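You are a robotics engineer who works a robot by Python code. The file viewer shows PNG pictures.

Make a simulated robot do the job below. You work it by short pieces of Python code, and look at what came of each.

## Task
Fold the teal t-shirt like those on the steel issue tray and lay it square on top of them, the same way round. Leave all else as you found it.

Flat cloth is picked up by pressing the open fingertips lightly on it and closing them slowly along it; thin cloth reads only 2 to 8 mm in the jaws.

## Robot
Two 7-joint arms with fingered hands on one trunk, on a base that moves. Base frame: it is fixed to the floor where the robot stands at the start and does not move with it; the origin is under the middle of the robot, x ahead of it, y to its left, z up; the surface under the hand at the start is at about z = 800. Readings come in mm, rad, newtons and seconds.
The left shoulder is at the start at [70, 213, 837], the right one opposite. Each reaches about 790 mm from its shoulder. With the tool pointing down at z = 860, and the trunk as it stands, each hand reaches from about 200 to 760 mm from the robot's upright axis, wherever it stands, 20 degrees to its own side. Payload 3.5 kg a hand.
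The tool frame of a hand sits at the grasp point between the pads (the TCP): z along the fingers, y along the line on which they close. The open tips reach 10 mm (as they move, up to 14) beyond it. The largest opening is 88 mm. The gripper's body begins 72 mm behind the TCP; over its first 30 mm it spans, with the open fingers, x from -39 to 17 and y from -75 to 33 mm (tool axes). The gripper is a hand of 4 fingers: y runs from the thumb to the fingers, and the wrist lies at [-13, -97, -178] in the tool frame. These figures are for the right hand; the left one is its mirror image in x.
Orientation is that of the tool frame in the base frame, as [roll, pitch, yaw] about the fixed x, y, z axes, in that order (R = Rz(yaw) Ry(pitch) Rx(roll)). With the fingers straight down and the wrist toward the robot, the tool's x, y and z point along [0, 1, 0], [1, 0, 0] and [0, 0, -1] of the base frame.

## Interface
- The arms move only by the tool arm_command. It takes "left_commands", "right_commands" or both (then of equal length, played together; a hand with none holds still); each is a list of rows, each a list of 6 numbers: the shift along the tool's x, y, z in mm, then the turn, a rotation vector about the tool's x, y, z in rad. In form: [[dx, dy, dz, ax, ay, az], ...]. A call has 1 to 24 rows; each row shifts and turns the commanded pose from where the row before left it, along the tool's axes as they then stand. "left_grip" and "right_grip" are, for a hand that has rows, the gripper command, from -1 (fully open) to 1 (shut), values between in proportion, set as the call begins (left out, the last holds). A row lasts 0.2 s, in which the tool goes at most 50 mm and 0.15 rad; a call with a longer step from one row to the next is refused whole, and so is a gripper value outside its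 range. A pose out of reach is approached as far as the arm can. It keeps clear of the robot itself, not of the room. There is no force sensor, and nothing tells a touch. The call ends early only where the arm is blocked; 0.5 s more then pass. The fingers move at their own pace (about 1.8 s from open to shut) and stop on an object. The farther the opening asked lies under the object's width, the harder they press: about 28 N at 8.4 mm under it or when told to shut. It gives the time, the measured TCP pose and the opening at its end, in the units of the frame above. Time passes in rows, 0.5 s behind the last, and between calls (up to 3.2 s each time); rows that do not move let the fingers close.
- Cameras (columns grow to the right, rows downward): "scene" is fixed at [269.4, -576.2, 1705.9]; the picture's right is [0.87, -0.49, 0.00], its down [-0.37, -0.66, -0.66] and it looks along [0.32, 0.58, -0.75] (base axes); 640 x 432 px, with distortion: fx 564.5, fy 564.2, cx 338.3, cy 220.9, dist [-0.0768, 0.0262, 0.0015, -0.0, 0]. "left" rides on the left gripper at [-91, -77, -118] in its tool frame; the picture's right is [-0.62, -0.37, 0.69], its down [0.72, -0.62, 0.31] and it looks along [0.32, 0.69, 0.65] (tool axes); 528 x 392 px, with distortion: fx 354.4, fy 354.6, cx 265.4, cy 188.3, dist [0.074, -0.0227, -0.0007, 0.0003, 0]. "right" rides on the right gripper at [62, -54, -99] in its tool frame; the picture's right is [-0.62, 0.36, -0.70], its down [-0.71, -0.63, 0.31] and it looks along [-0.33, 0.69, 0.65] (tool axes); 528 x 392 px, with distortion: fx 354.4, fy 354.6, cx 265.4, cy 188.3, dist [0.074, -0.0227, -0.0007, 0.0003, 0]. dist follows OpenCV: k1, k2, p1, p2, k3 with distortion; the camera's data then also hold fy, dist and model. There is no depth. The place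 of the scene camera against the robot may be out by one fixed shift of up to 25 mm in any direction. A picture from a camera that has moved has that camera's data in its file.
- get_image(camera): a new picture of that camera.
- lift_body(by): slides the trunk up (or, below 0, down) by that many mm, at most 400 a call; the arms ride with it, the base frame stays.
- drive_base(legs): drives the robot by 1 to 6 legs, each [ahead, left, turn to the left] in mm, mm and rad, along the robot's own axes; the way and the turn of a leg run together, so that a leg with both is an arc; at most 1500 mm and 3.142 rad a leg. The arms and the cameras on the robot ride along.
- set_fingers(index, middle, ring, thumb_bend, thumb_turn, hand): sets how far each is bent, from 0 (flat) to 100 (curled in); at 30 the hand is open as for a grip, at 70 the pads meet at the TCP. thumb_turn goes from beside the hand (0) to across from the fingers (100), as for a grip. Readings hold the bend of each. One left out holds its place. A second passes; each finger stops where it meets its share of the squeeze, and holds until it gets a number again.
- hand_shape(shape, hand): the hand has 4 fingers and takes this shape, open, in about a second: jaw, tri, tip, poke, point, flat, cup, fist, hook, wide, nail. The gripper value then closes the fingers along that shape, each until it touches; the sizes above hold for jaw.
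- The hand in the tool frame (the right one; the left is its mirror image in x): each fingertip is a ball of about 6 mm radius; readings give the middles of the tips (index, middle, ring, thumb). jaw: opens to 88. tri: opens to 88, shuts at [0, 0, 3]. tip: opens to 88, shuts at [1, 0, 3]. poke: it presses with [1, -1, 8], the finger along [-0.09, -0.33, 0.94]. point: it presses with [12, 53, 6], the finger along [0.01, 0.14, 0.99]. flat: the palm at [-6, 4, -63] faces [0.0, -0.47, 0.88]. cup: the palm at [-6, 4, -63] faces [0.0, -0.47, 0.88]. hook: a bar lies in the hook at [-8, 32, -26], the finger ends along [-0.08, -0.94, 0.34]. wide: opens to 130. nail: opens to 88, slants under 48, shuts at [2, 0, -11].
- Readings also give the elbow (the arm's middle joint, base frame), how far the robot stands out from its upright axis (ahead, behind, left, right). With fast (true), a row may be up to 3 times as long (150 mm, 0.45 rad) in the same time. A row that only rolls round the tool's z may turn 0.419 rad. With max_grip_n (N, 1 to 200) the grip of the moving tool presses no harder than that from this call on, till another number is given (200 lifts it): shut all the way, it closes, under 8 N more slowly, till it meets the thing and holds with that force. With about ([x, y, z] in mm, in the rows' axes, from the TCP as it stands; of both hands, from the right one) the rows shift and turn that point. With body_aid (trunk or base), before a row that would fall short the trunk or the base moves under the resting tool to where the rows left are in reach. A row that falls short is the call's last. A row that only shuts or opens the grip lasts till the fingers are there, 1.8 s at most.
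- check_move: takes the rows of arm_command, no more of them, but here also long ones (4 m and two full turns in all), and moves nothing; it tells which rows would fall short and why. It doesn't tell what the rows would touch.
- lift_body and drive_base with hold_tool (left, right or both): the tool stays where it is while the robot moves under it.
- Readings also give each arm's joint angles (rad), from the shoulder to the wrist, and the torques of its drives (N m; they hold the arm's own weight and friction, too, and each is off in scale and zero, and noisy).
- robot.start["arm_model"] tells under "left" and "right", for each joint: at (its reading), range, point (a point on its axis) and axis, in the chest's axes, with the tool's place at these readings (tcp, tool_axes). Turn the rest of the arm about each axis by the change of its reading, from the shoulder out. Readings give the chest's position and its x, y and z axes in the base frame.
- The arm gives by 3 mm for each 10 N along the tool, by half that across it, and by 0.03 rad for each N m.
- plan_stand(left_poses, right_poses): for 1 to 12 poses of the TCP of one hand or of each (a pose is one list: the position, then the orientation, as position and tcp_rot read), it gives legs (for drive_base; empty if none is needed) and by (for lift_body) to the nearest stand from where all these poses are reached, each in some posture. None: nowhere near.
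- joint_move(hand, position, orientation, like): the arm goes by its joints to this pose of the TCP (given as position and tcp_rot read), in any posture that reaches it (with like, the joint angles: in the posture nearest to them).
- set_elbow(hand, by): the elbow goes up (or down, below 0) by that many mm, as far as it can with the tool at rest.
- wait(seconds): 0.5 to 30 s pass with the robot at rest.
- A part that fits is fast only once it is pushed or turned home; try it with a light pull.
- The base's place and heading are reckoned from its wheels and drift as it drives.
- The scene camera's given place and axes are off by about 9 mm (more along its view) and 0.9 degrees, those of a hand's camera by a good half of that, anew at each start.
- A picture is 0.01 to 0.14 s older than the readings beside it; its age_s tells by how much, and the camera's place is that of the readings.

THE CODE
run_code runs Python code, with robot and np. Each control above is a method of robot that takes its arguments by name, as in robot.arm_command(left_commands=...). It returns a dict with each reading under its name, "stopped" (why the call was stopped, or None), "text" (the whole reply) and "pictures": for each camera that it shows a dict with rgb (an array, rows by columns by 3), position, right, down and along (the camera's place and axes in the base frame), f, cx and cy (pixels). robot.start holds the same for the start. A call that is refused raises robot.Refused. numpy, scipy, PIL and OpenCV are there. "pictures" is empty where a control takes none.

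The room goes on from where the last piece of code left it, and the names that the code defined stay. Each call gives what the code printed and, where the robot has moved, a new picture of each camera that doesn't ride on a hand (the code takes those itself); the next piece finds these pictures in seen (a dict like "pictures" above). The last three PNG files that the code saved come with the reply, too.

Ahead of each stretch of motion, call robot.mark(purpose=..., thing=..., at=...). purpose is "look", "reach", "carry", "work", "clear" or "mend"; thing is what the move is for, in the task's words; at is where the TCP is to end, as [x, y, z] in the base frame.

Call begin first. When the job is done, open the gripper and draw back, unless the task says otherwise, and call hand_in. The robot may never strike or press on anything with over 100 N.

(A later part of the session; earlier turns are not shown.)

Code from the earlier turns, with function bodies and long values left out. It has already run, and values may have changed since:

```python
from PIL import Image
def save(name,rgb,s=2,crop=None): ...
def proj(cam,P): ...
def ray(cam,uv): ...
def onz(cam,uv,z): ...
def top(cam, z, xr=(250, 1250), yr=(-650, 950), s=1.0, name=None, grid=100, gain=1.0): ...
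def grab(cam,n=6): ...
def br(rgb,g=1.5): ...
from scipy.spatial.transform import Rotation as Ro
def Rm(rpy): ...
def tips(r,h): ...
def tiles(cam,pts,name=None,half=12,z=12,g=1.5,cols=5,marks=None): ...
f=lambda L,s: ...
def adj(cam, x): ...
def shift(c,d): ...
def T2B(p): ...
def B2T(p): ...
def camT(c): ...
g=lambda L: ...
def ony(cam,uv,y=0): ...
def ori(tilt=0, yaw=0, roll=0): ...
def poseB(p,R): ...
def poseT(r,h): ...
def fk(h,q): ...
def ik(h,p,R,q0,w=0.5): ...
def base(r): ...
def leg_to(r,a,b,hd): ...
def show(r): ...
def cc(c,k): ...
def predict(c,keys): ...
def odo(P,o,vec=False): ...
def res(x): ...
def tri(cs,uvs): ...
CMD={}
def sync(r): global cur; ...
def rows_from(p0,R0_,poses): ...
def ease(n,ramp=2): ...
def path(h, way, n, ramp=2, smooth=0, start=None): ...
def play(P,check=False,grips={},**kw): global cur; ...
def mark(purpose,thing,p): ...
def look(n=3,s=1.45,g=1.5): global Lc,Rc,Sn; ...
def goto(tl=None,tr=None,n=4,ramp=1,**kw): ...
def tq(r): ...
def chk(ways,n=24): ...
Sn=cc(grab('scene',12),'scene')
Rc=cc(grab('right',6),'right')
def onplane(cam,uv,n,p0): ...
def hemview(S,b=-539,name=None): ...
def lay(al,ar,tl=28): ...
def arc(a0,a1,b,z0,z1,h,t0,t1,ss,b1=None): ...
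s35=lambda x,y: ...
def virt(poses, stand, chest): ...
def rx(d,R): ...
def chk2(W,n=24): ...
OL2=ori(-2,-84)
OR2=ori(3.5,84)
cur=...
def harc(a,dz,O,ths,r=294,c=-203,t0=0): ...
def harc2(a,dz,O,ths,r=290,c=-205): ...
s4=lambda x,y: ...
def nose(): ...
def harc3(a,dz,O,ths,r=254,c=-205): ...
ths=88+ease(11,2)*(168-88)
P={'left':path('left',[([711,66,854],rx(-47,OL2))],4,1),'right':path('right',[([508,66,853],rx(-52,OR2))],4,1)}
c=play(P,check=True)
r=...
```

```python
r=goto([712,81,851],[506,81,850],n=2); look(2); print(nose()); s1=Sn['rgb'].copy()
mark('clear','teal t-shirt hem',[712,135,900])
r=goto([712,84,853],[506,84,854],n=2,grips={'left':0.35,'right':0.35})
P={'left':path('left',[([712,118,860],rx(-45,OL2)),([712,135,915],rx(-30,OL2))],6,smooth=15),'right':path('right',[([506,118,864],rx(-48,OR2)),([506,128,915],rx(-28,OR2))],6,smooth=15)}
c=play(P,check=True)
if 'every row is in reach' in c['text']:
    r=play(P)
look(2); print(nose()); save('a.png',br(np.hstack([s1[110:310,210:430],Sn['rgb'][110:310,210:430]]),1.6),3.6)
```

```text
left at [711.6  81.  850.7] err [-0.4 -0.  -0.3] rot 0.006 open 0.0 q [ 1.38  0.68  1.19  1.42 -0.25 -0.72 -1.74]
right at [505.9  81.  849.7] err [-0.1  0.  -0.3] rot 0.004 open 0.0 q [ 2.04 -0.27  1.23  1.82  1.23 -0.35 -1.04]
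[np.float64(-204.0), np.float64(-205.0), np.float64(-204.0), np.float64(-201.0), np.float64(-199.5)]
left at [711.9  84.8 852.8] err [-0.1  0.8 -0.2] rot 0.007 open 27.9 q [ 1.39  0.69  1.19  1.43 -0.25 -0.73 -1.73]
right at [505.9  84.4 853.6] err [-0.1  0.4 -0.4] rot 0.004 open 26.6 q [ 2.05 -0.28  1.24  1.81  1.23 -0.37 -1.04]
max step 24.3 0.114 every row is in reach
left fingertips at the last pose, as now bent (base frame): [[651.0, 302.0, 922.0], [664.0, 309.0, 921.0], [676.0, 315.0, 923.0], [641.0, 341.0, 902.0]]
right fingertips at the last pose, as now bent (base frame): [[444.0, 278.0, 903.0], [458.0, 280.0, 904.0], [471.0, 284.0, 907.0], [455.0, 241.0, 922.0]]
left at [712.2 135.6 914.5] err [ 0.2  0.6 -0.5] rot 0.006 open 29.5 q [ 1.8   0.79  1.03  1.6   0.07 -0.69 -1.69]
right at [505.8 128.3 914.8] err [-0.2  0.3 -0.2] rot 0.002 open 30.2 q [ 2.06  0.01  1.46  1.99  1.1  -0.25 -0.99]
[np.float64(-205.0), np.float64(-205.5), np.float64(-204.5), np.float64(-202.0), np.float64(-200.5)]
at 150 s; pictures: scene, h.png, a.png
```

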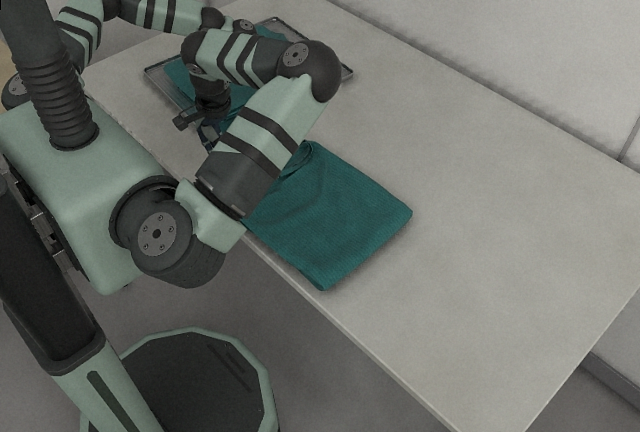

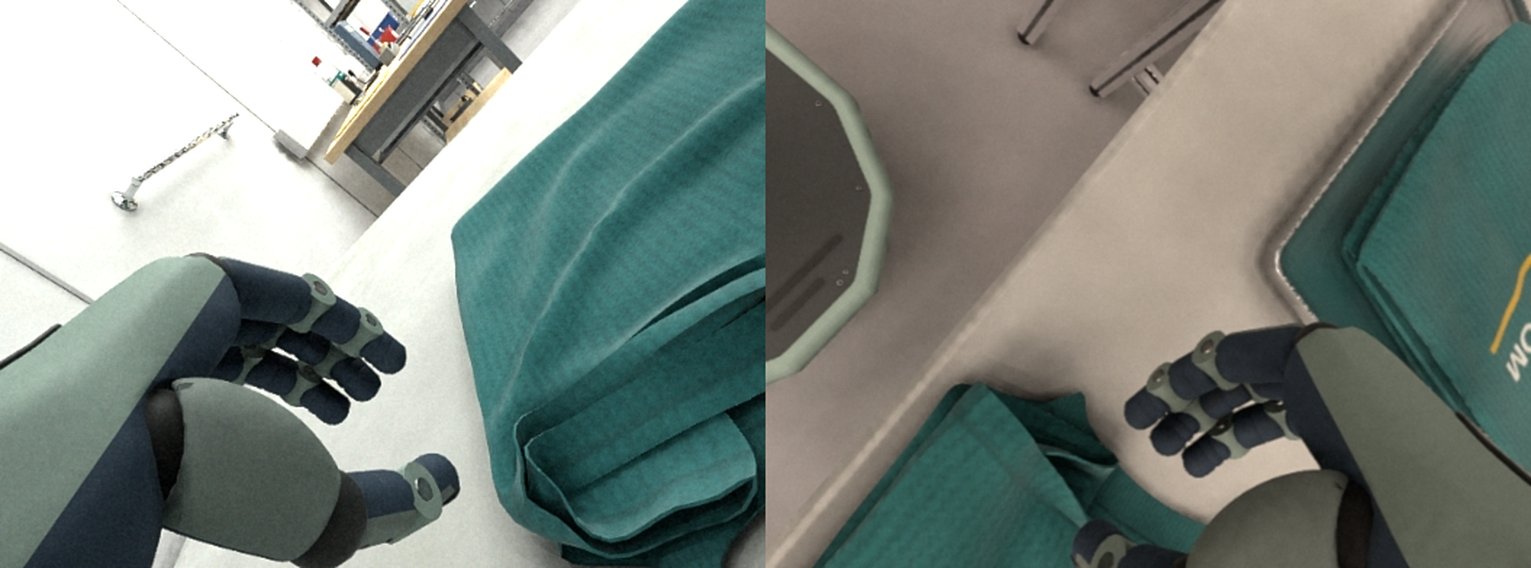

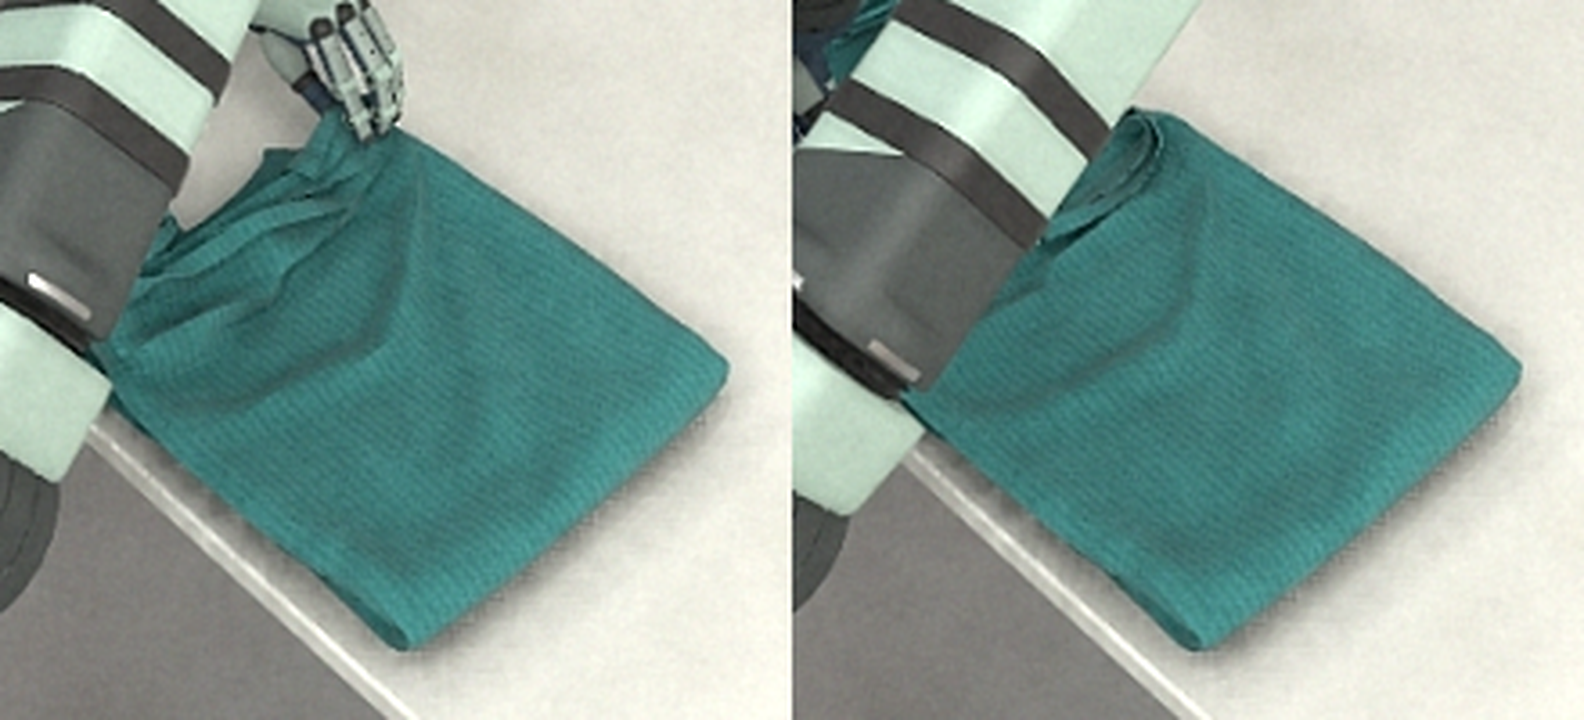

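```python
look(4)
save('a.png',br(Lc['rgb'],1.7),4,(260,60,528,392)); save('b.png',br(Sn['rgb'],1.8),10,(250,120,370,230))
a=top(Lc,830,xr=(450,800),yr=(-240,180),s=1.8,gain=1.6,grid=50); b=top(Rc,820,xr=(450,800),yr=(-240,180),s=1.8,gain=1.8,grid=50)
Image.fromarray(np.hstack([a,b])).save('c.png')
```

```text
at 150 s; pictures: a.png, b.png, c.png
```

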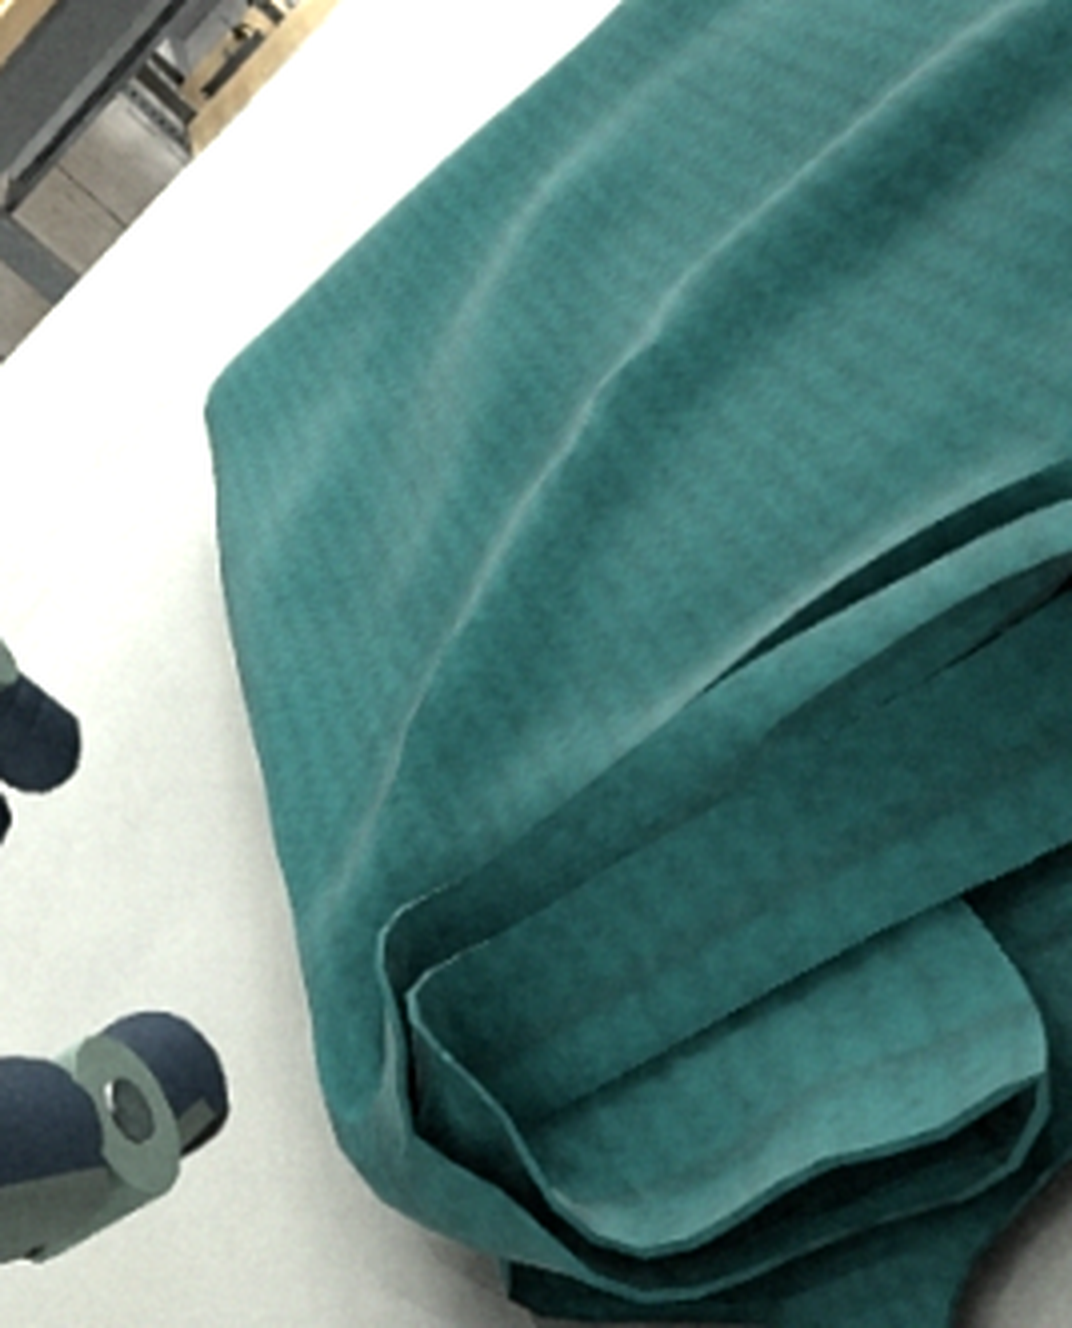

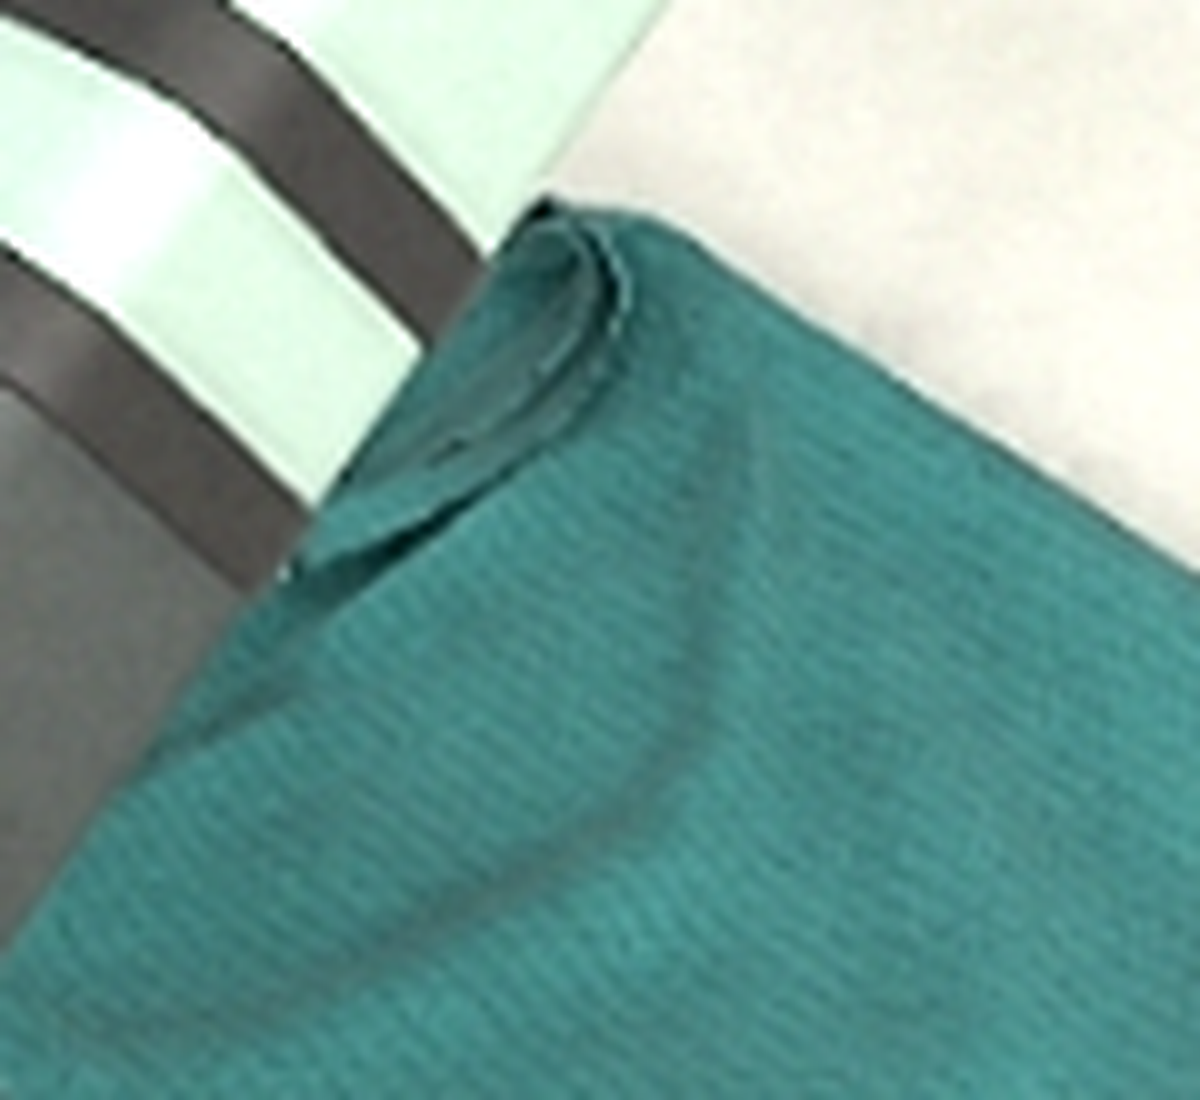

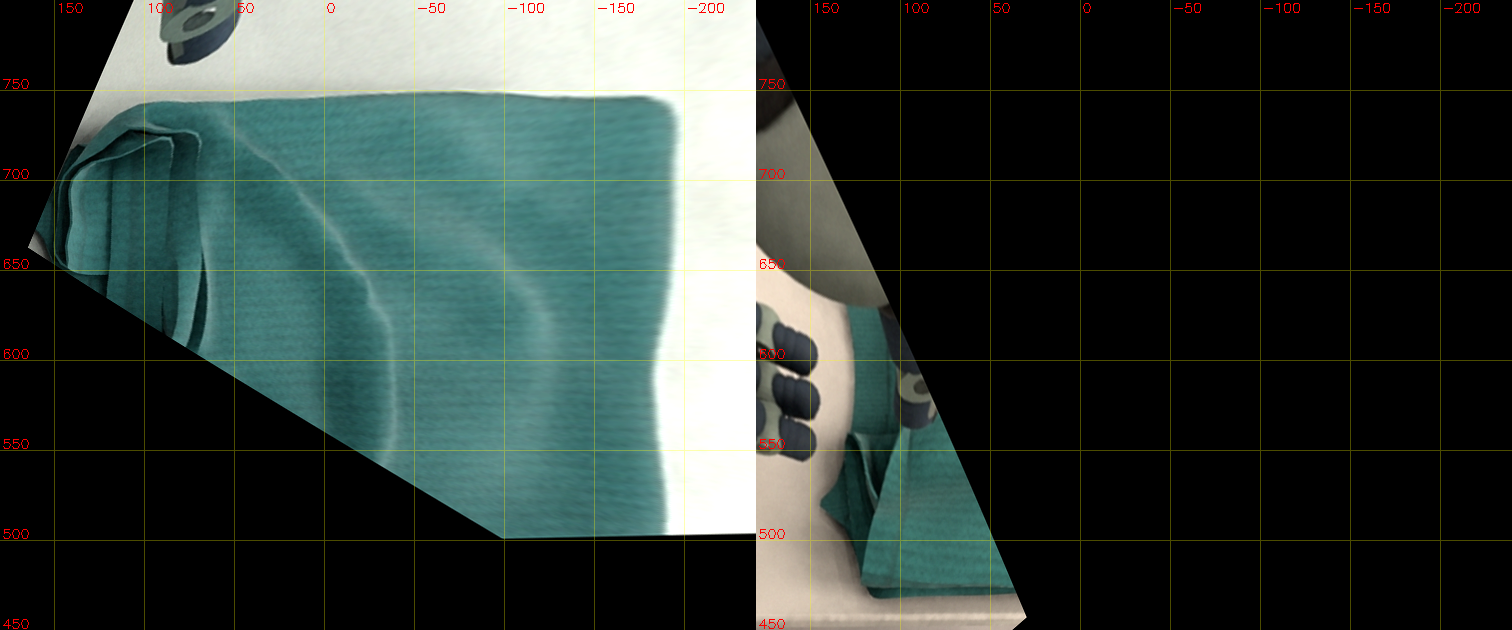

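```python
print('curl top',tri([Lc,Sn],[(260+385/4,60+925/4),(250+625/10,120+330/10)]))
print('ridge',tri([Lc,Sn],[(260+660/4,60+320/4),(250+630/10,120+810/10)]))
print('flap end',tri([Lc,Sn],[(260+640/4,60+1255/4),(250+548/10,120+197/10)]))
mark('work','teal t-shirt hem',[703,150,850])
O=ori(-25,-86)
P1={'left':path('left',[([706,85,915],ori(-5,-86)),([703,62,890],O),([703,62,858],O)],11,smooth=15),
    'right':path('right',[([500,60,960],rx(-5,OR2)),([520,-110,990],ori(0,40))],11,smooth=40)}
c=play(P1,check=True)
```

```text
curl top (array([717.949,  75.248, 831.541]), [array([ 7.1, -0.9]), array([ 1.3, -1.6])])
ridge (array([623.463, -30.518, 825.971]), [array([ 6.7, -1.9]), array([ 1.9, -1.5])])
flap end (array([722.003, 125.087, 818.628]), [array([-27.6,   0.3]), array([-4.3,  4.3])])
max step 29.4 0.13 right hand would fall short: row 6, 7, 8, 9 (row 6: joint 4 at its end (1 is at the shoulder); short by 5.0 mm and 0.017 rad; the last pose is in reach with the trunk moved by -100.0 mm; with body_aid the robot looks for a place from which the rows are in reach)
left fingertips at the last pose, as now bent (base frame): [[660.0, 234.0, 846.0], [674.0, 238.0, 846.0], [687.0, 241.0, 848.0], [652.0, 270.0, 864.0]]
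right fingertips at the last pose, as now bent (base frame): [[537.0, 55.0, 986.0], [549.0, 47.0, 986.0], [561.0, 40.0, 989.0], [518.0, 18.0, 987.0]]
at 150 s; pictures: scene
```

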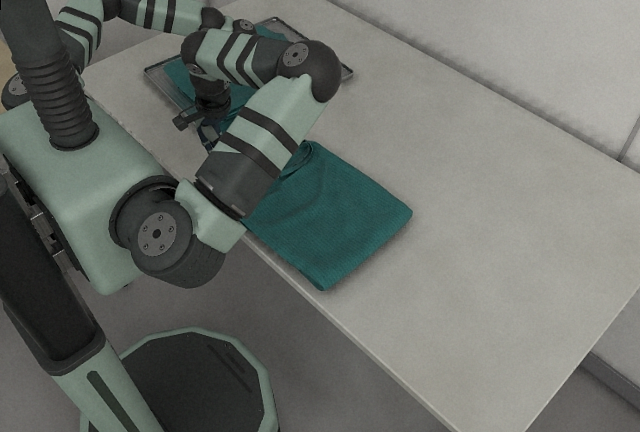

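```python
print('bar end by right cam',onz(Rc,[((1493-765.6)/1.45,353/1.45)],840.6),'true (779,352)')
print('table edge',onz(Rc,[((1170-765.6)/1.45,75/1.45),((900-765.6)/1.45,400/1.45)],803))
P1={'left':path('left',[([706,85,915],ori(-5,-86)),([704,62,885],O),([704,62,849],O)],11,smooth=15)}
r=play(P1,grips={'left':-0.6}); print(B2T(tips(r,'left')))
look(2); h1=Lc['rgb'].copy()
r=goto([704,146,847],None,n=6); print(B2T(tips(r,'left')))
look(2); save('h.png',br(np.hstack([h1,Lc['rgb']]),1.5),1.45)
```

```text
bar end by right cam [[773.079 354.224 840.6  ]] true (779,352)
table edge [[456.328 318.33  803.   ]
 [458.128  96.724 803.   ]]
left at [704.4  63.3 848.5] err [ 0.4  1.3 -0.5] rot 0.004 open 70.9 q [ 2.02 -0.04  0.81  1.32  0.64 -0.61 -1.51]
[[702.186  27.593 827.3  ]
 [717.178  28.236 827.581]
 [730.374  28.616 831.215]
 [701.344 102.841 863.577]]
left at [703.7 147.4 847.3] err [-0.3  1.4  0.3] rot 0.003 open 70.9 q [ 2.07  0.18  0.75  1.5   0.63 -0.56 -1.63]
[[701.526 111.641 826.105]
 [716.518 112.284 826.371]
 [729.718 112.664 829.992]
 [700.72  186.891 862.377]]
at 155 s; pictures: scene, h.png
```

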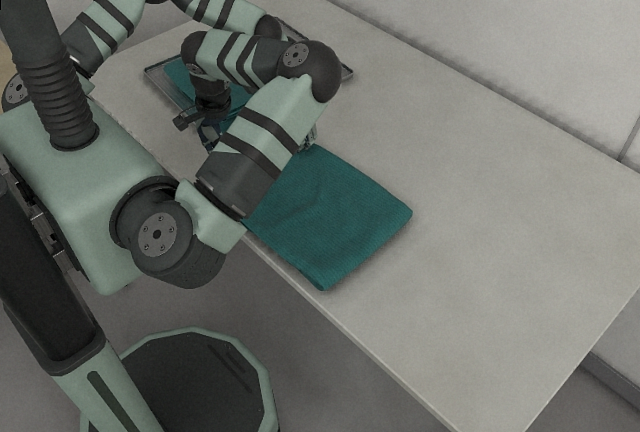

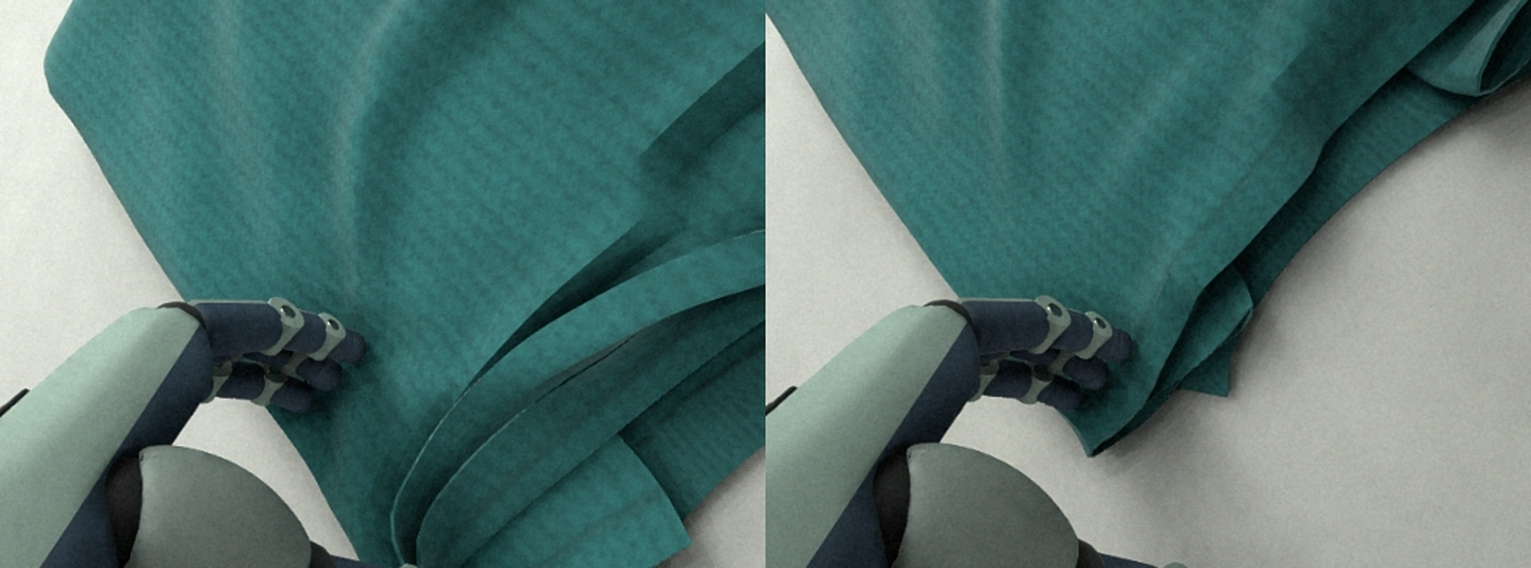

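```python
r=goto([704,146,836],None,n=2); tq(r)
SF=(250,90,np.radians(-45)); chF=1096
GL=ori(-38,-94); GR=ori(-38,-84)
preL=([712,-215,930],GL); preR=([500,-215,930],GR)
mark('reach','folded t-shirt',[712,-195,822])
P={'left':path('left',[([704,146,900],ori(-25,-84))]+virt([preL],SF,chF),20,smooth=30),
   'right':path('right',[([535,90,940],ori(5,45))]+virt([preR],SF,chF),20,smooth=30)}
print(P['left'][-1][0],P['right'][-1][0])
c=play(P,check=True)
```

```text
left at [704.  147.4 837. ] err [0.  1.4 1. ] rot 0.005 open 70.7 q [ 2.05  0.17  0.74  1.49  0.62 -0.54 -1.63]
    left [14.98, 1.36, 3.96, -1.64, -0.12, -0.05, 0.07] [38.0, 38.0, 38.0, 38.0, 99.0] [4.2, 3.8, 0.3, 3.1]
    right [10.68, 2.81, 4.57, -1.87, -0.2, 0.07, 0.05] [57.0, 57.0, 57.0, 56.0, 100.0] [3.1, 2.6, -0.2, 2.2]
[740.511 172.229 930.4  ] [589.893  23.038 930.4  ]
max step 15.4 0.137 every row is in reach
left fingertips at the last pose, as now bent (base frame): [[687.0, 347.0, 902.0], [696.0, 359.0, 903.0], [705.0, 369.0, 905.0], [636.0, 387.0, 954.0]]
right fingertips at the last pose, as now bent (base frame): [[576.0, 182.0, 915.0], [570.0, 169.0, 915.0], [567.0, 155.0, 917.0], [545.0, 190.0, 941.0]]
at 156 s; pictures: scene
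```

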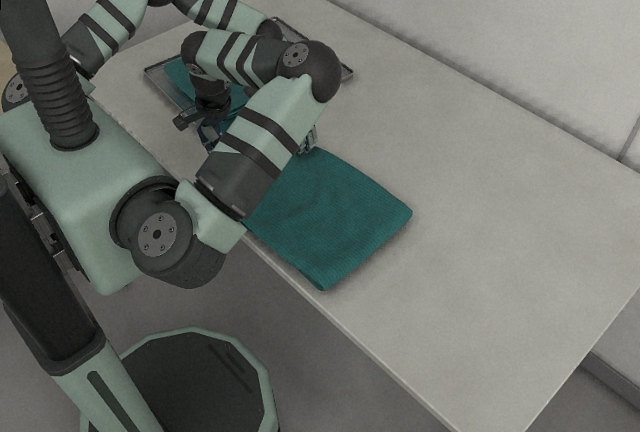

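```python
def chain(SG,chG,tl_end=45,tl_top=25,toe=4):
    yaw=-4.0; Rz=Ro.from_euler('z',yaw,degrees=True).as_matrix(); c0=np.array([640,447,0.])
    sp=lambda f_,l_,z:c0+Rz@np.array([f_,l_,0])+[0,0,z]
    W={}
    for h,a,G,sg,y0 in (('left',712,GL,1,-94),('right',500,GR,-1,-84)):
        first=([704,146,900],ori(-25,-84)) if h=='left' else ([535,90,940],ori(5,45))
        W[h]=[first]+virt([([a,-215,930],G),([a,-195,822],G),([a,-110,1040],ori(-5,y0))],SF,chF)+virt([(sp(385,106*sg,1215),ori(tl_top,yaw-toe*sg)),(sp(200,106*sg,1020),ori((tl_top+tl_end)/2,yaw-toe*sg)),(sp(15,106*sg,868),ori(tl_end,yaw-toe*sg))],SG,chG)
    P={h:[] for h in W}
    for h in W:
        st_=CMD[h]
        for w,n in zip(W[h],(2,4,2,3,5,4,4)):
            P[h]+=path(h,[w],n,ramp=0,start=st_); st_=P[h][-1]
    c=robot.check_move(**{h+'_commands':rows_from(*CMD[h],P[h]) for h in P}); return '\n'.join(l for l in c['text'].split('\n') if 'fingertips' not in l)
for SG in ((255,340,0),(270,340,np.radians(8)),(285,330,np.radians(10))):
    for tl in (35,45):
        print(SG,tl,chain(SG,1270,tl))
```

```text
(255, 340, 0) 35 right hand would fall short: row 22, 23, 24 (row 22: joint 2, 5 at its end (1 is at the shoulder); short by 21.0 mm and 0.017 rad; another posture of the arm reaches the last pose; with body_aid the robot looks for a place from which the rows are in reach)
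(255, 340, 0) 45 right hand would fall short: row 22, 23, 24 (row 22: joint 2, 5 at its end (1 is at the shoulder); short by 59.0 mm and 0.035 rad; another posture of the arm reaches the last pose; with body_aid the robot looks for a place from which the rows are in reach)
(270, 340, np.float64(0.13962634015954636)) 35 right hand would fall short: row 22, 23, 24 (row 22: the arm would meet the robot's body; short by 54.0 mm and 0.017 rad; the last pose is in reach with the trunk moved by 50.0 mm; with body_aid the robot looks for a place from which the rows are in reach)
(270, 340, np.float64(0.13962634015954636)) 45 right hand would fall short: row 21, 22, 23, 24 (row 21: joint 2, 5 at its end (1 is at the shoulder); short by 29.0 mm and 0.017 rad; the last pose is in reach with the trunk moved by 50.0 mm; with body_aid the robot looks for a place from which the rows are in reach)
(285, 330, np.float64(0.17453292519943295)) 35 right hand would fall short: row 21, 22, 23, 24 (row 21: the arm would meet the robot's body; short by 13.0 mm and 0.0 rad; the last pose is in reach with the trunk moved by 50.0 mm; with body_aid the robot looks for a place from which the rows are in reach)
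(285, 330, np.float64(0.17453292519943295)) 45 right hand would fall short: row 21, 22, 23, 24 (row 21: the arm would meet the robot's body; short by 46.0 mm and 0.035 rad; the last pose is in reach with the trunk moved by 50.0 mm; with body_aid the robot looks for a place from which the rows are in reach)
at 156 s; pictures: scene
```

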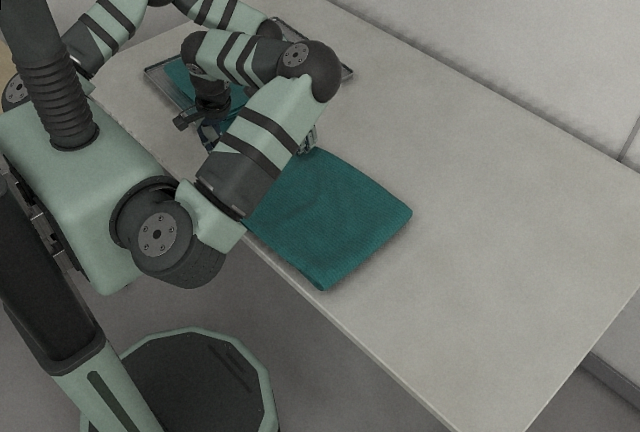

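```python
import itertools
for SG,chG,toe in itertools.product(((225,380,np.radians(0)),(225,370,np.radians(12)),(245,350,np.radians(20))),(1270,1150),(4,12)):
    print(np.round(SG,2),chG,toe,chain(SG,chG,38,35,toe)[:150])
```

```text
[225. 380.   0.] 1270 4 every row is in reach
[225. 380.   0.] 1270 12 every row is in reach
[225. 380.   0.] 1150 4 right hand would fall short: row 22, 23, 24 (row 22: the arm would meet the robot's body; short by 6.0 mm and 0.0 rad; another posture of the arm reac
[225. 380.   0.] 1150 12 right hand would fall short: row 23, 24 (row 23: the arm would meet the robot's body; short by 46.0 mm and 0.0 rad; another posture of the arm reaches
[225.   370.     0.21] 1270 4 left hand would fall short: row 16 (row 16: the arm is stretched; short by 23.0 mm and 0.052 rad; another posture of the arm reaches the last pose; wi
[225.   370.     0.21] 1270 12 left hand would fall short: row 16 (row 16: the arm is stretched; short by 31.0 mm and 0.052 rad; another posture of the arm reaches the last pose; wi
[225.   370.     0.21] 1150 4 left hand would fall short: row 16, 17 (row 16: the arm is stretched; short by 48.0 mm and 0.087 rad; another posture of the arm reaches the last pose
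[225.   370.     0.21] 1150 12 left hand would fall short: row 16, 17 (row 16: the arm is stretched; short by 58.0 mm and 0.105 rad; another posture of the arm reaches the last pose
[245.   350.     0.35] 1270 4 left hand would fall short: row 16, 24 (row 16: the arm is stretched; short by 37.0 mm and 0.07 rad; another posture of the arm reaches the last pose;
[245.   350.     0.35] 1270 12 left hand would fall short: row 16, 17 (row 16: the arm is stretched; short by 47.0 mm and 0.087 rad; another posture of the arm reaches the last pose
[245.   350.     0.35] 1150 4 left hand would fall short: row 16, 17 (row 16: the arm is stretched; short by 63.0 mm and 0.105 rad; the last pose is in reach with the trunk moved b
[245.   350.     0.35] 1150 12 left hand would fall short: row 16, 17 (row 16: the arm is stretched; short by 76.0 mm and 0.122 rad; another posture of the arm reaches the last pose
at 156 s; pictures: scene
```

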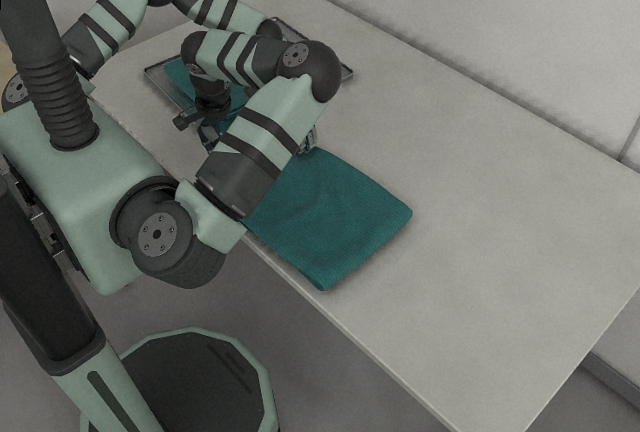

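```python
r=play(P,grips={'left':-0.1,'right':-0.1})
look(3); save('a.png',br(Sn['rgb'],1.6),4,(180,80,480,330))
r=robot.drive_base(legs=[leg_to(cur,*SF)]); show(r); sync(r)
look(3)
a=top(Lc,815,xr=(430,800),yr=(-280,180),s=1.7,gain=1.6,grid=50); b=top(Rc,815,xr=(430,800),yr=(-280,180),s=1.7,gain=1.8,grid=50); c=top(Sn,815,xr=(430,800),yr=(-280,180),s=1.7,gain=1.8,grid=50)
Image.fromarray(np.vstack([np.hstack([a,b]),np.hstack([c,c*0])])).save('b.png')
```

```text
left at [739.7 172.7 930.3] err [-0.8  0.5 -0.1] rot 0.004 open 48.1 q [ 2.13 -0.06  0.61  1.05  0.93 -0.94 -1.28]
right at [589.5  23.2 930.1] err [-0.4  0.1 -0.3] rot 0.001 open 47.2 q [ 2.16  0.32  1.2   1.91  1.21 -0.48  0.68]
t 163.6 stopped None base [245.673  91.048  -0.792] chest z 1096.9
left [ 709.5 -218.2  930. ] z [ 0.049  0.613 -0.788] y [-0.06  -0.786 -0.615] open 48.1 q [ 2.12 -0.06  0.61  1.05  0.93 -0.95 -1.28] elb [ 608.  -19. 1231.]
right [ 497.6 -217.5  929.8] z [-0.061  0.615 -0.787] y [ 0.079 -0.783 -0.618] open 47.2 q [ 2.16  0.32  1.2   1.9   1.21 -0.48  0.68] elb [ 271. -328. 1250.]
at 164 s; pictures: scene, a.png, h.png, b.png
```

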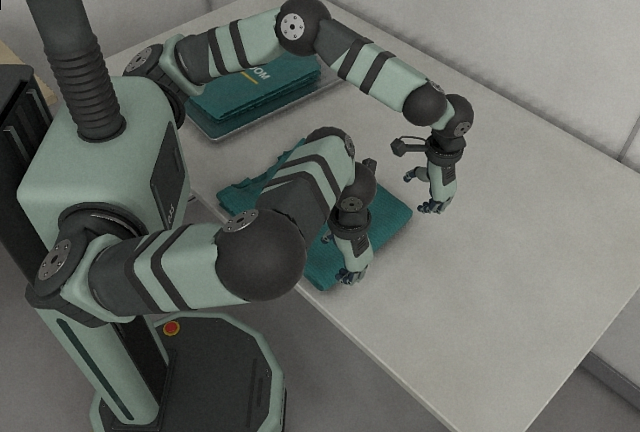

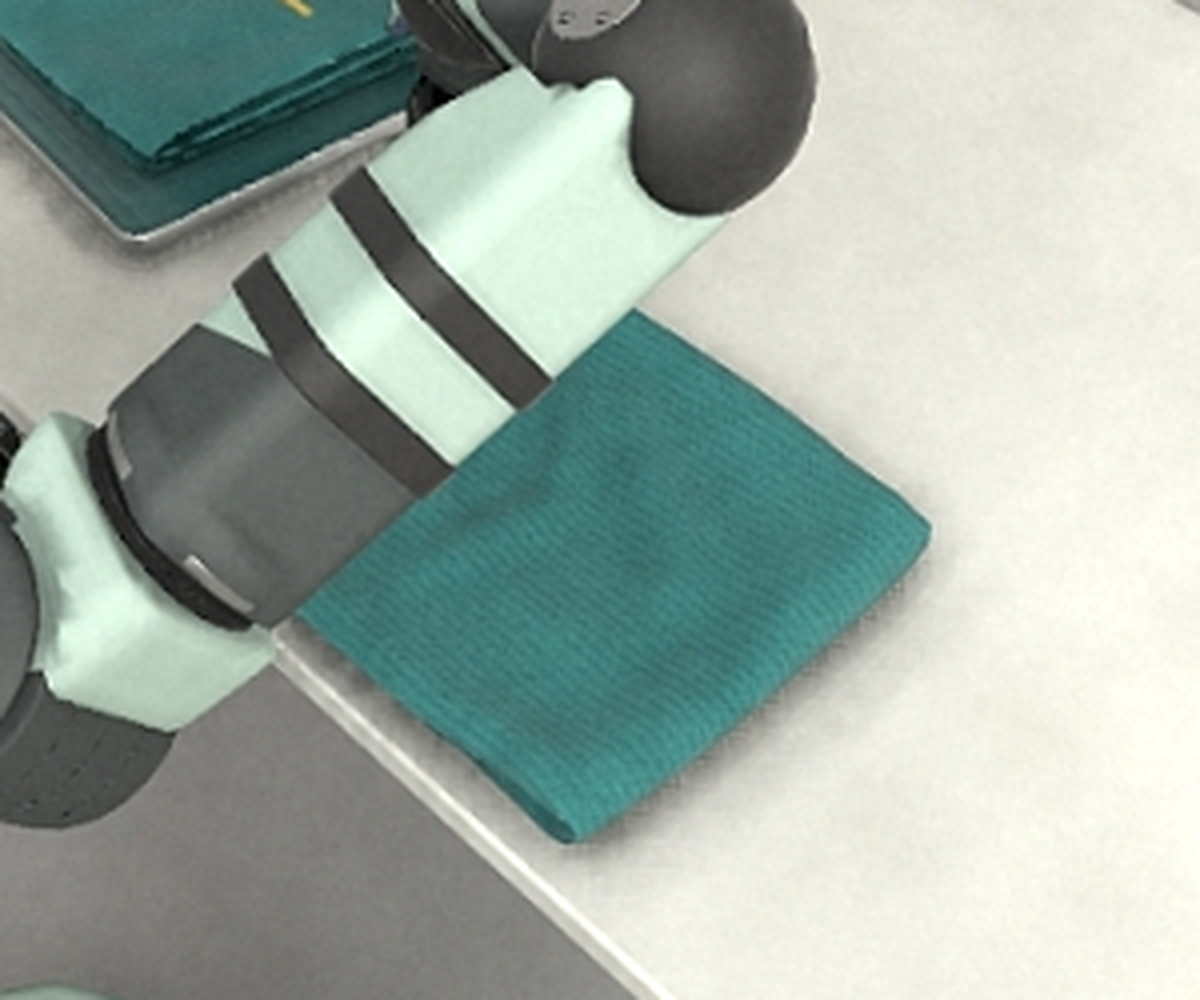

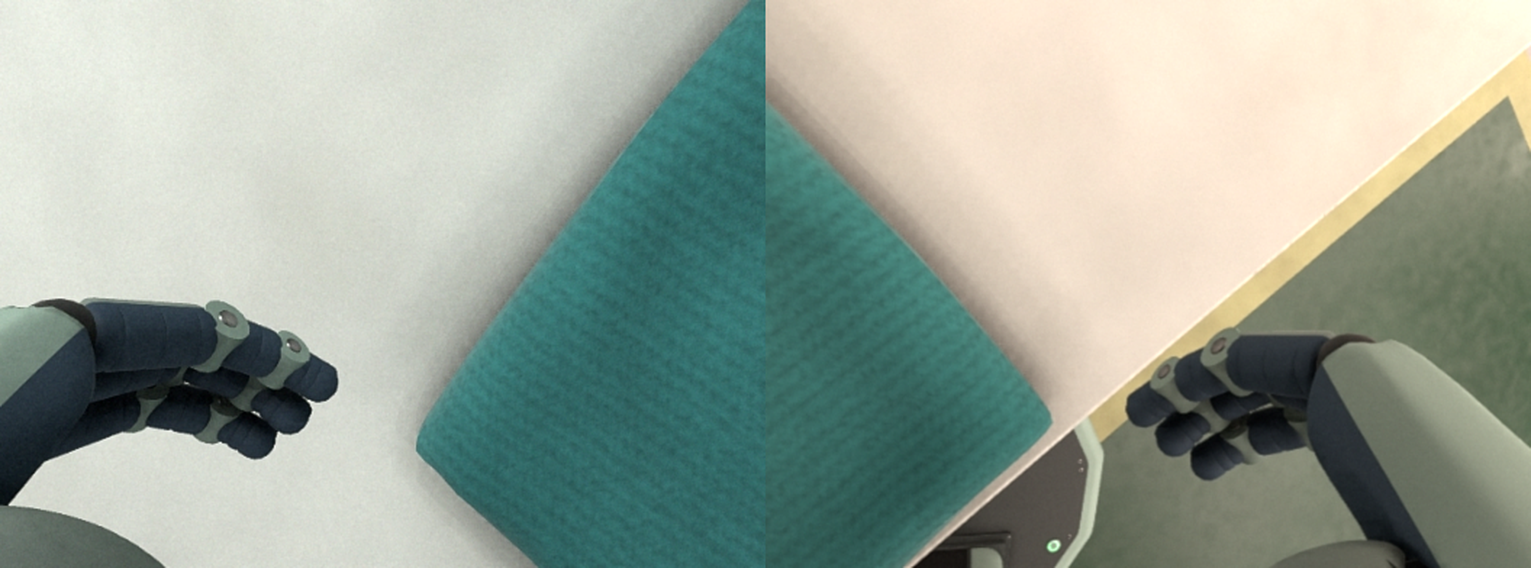

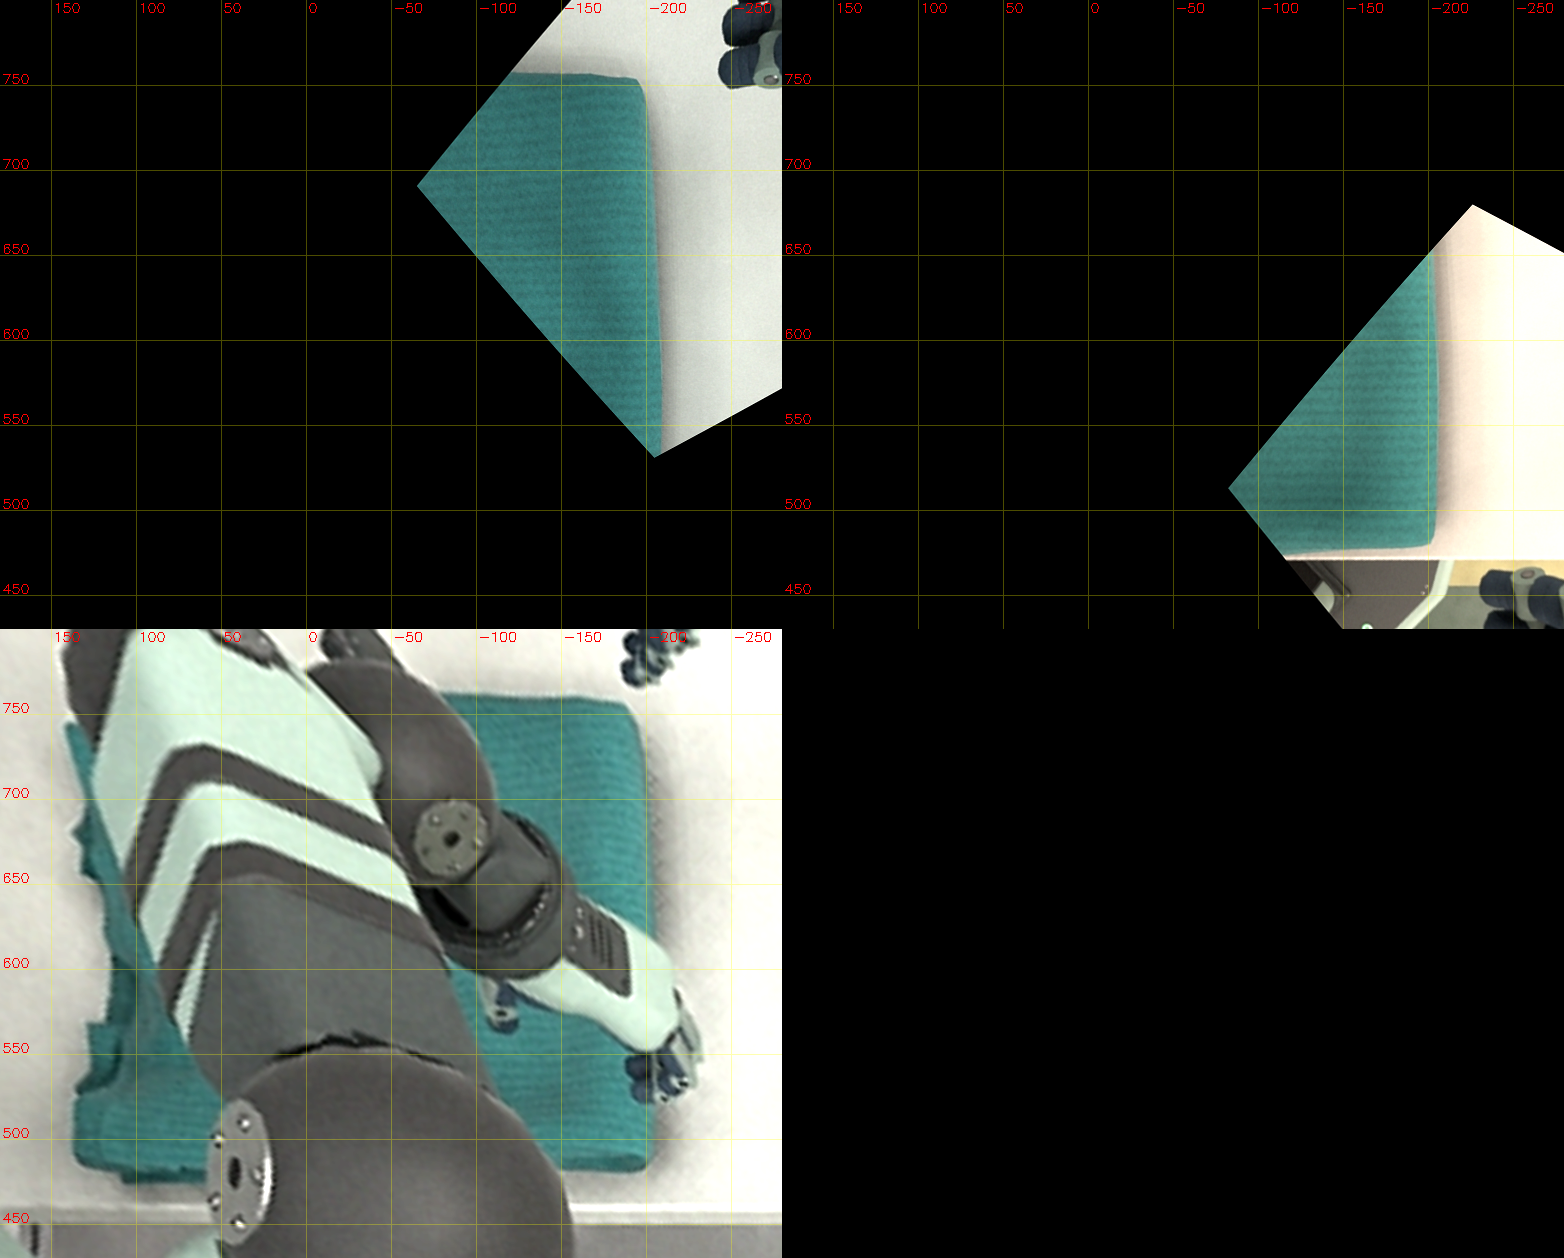

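```python
GL=ori(-30,-92); GR=ori(-30,-87)
def tcp_for(G,tip,y=30): return np.array(tip,float)-G@np.array([0,y,3.])
pl=tcp_for(GL,[720,-214,816]); pr=tcp_for(GR,[511,-217,814]); print(pl,pr)
r=goto((pl,GL),(pr,GR),n=7,ramp=2); tq(r)
r=goto(pl-[0,0,6],pr-[0,0,6],n=2); tq(r)
print(B2T(tips(r,'left')),B2T(tips(r,'right')))
look(2); save('a.png',br(Sn['rgb'],1.6),6,(280,150,460,310))
```

```text
[ 720.854 -189.534  833.598] [ 509.719 -192.553  831.598]
left at [ 720.  -189.6  833.8] err [-0.9 -0.1  0.2] rot 0.002 open 48.1 q [ 2.01  0.22  0.72  1.37  0.77 -0.51 -1.16]
right at [ 510.  -192.3  831.9] err [0.3 0.2 0.3] rot 0.004 open 47.2 q [ 1.99  0.12  1.1   1.93  1.14 -0.18  0.92]
    left [16.53, -0.1, 4.24, -2.94, -0.08, -0.03, 0.05] [48.0, 48.0, 48.0, 48.0, 100.0] [4.0, 2.1, 0.2, 2.5]
    right [12.88, 1.85, 4.14, -1.22, 0.17, 0.02, 0.03] [48.0, 48.0, 48.0, 50.0, 100.0] [2.8, 2.3, 0.8, 2.4]
left at [ 720.8 -189.5  828.7] err [-0.   0.   1.1] rot 0.002 open 48.1 q [ 2.    0.21  0.71  1.36  0.76 -0.5  -1.16]
right at [ 509.8 -192.8  825.4] err [ 0.1 -0.2 -0.2] rot 0.004 open 47.2 q [ 1.98  0.11  1.09  1.93  1.14 -0.16  0.92]
    left [16.66, 0.77, 4.16, -2.74, -0.08, 0.02, 0.01] [48.0, 48.0, 48.0, 48.0, 100.0] [4.0, 2.1, 0.2, 2.5]
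    right [12.27, 2.17, 4.02, -0.95, 0.11, 0.12, 0.02] [48.0, 48.0, 48.0, 50.0, 100.0] [2.8, 2.3, 0.8, 2.4]
[[ 715.258 -213.147  810.336]
 [ 730.019 -214.467  812.081]
 [ 742.853 -216.497  813.377]
 [ 722.246 -161.898  841.785]] [[ 515.75  -217.189  807.975]
 [ 502.066 -217.861  808.607]
 [ 489.158 -219.857  809.609]
 [ 508.325 -165.355  838.416]]
at 168 s; pictures: scene, h.png, a.png
```

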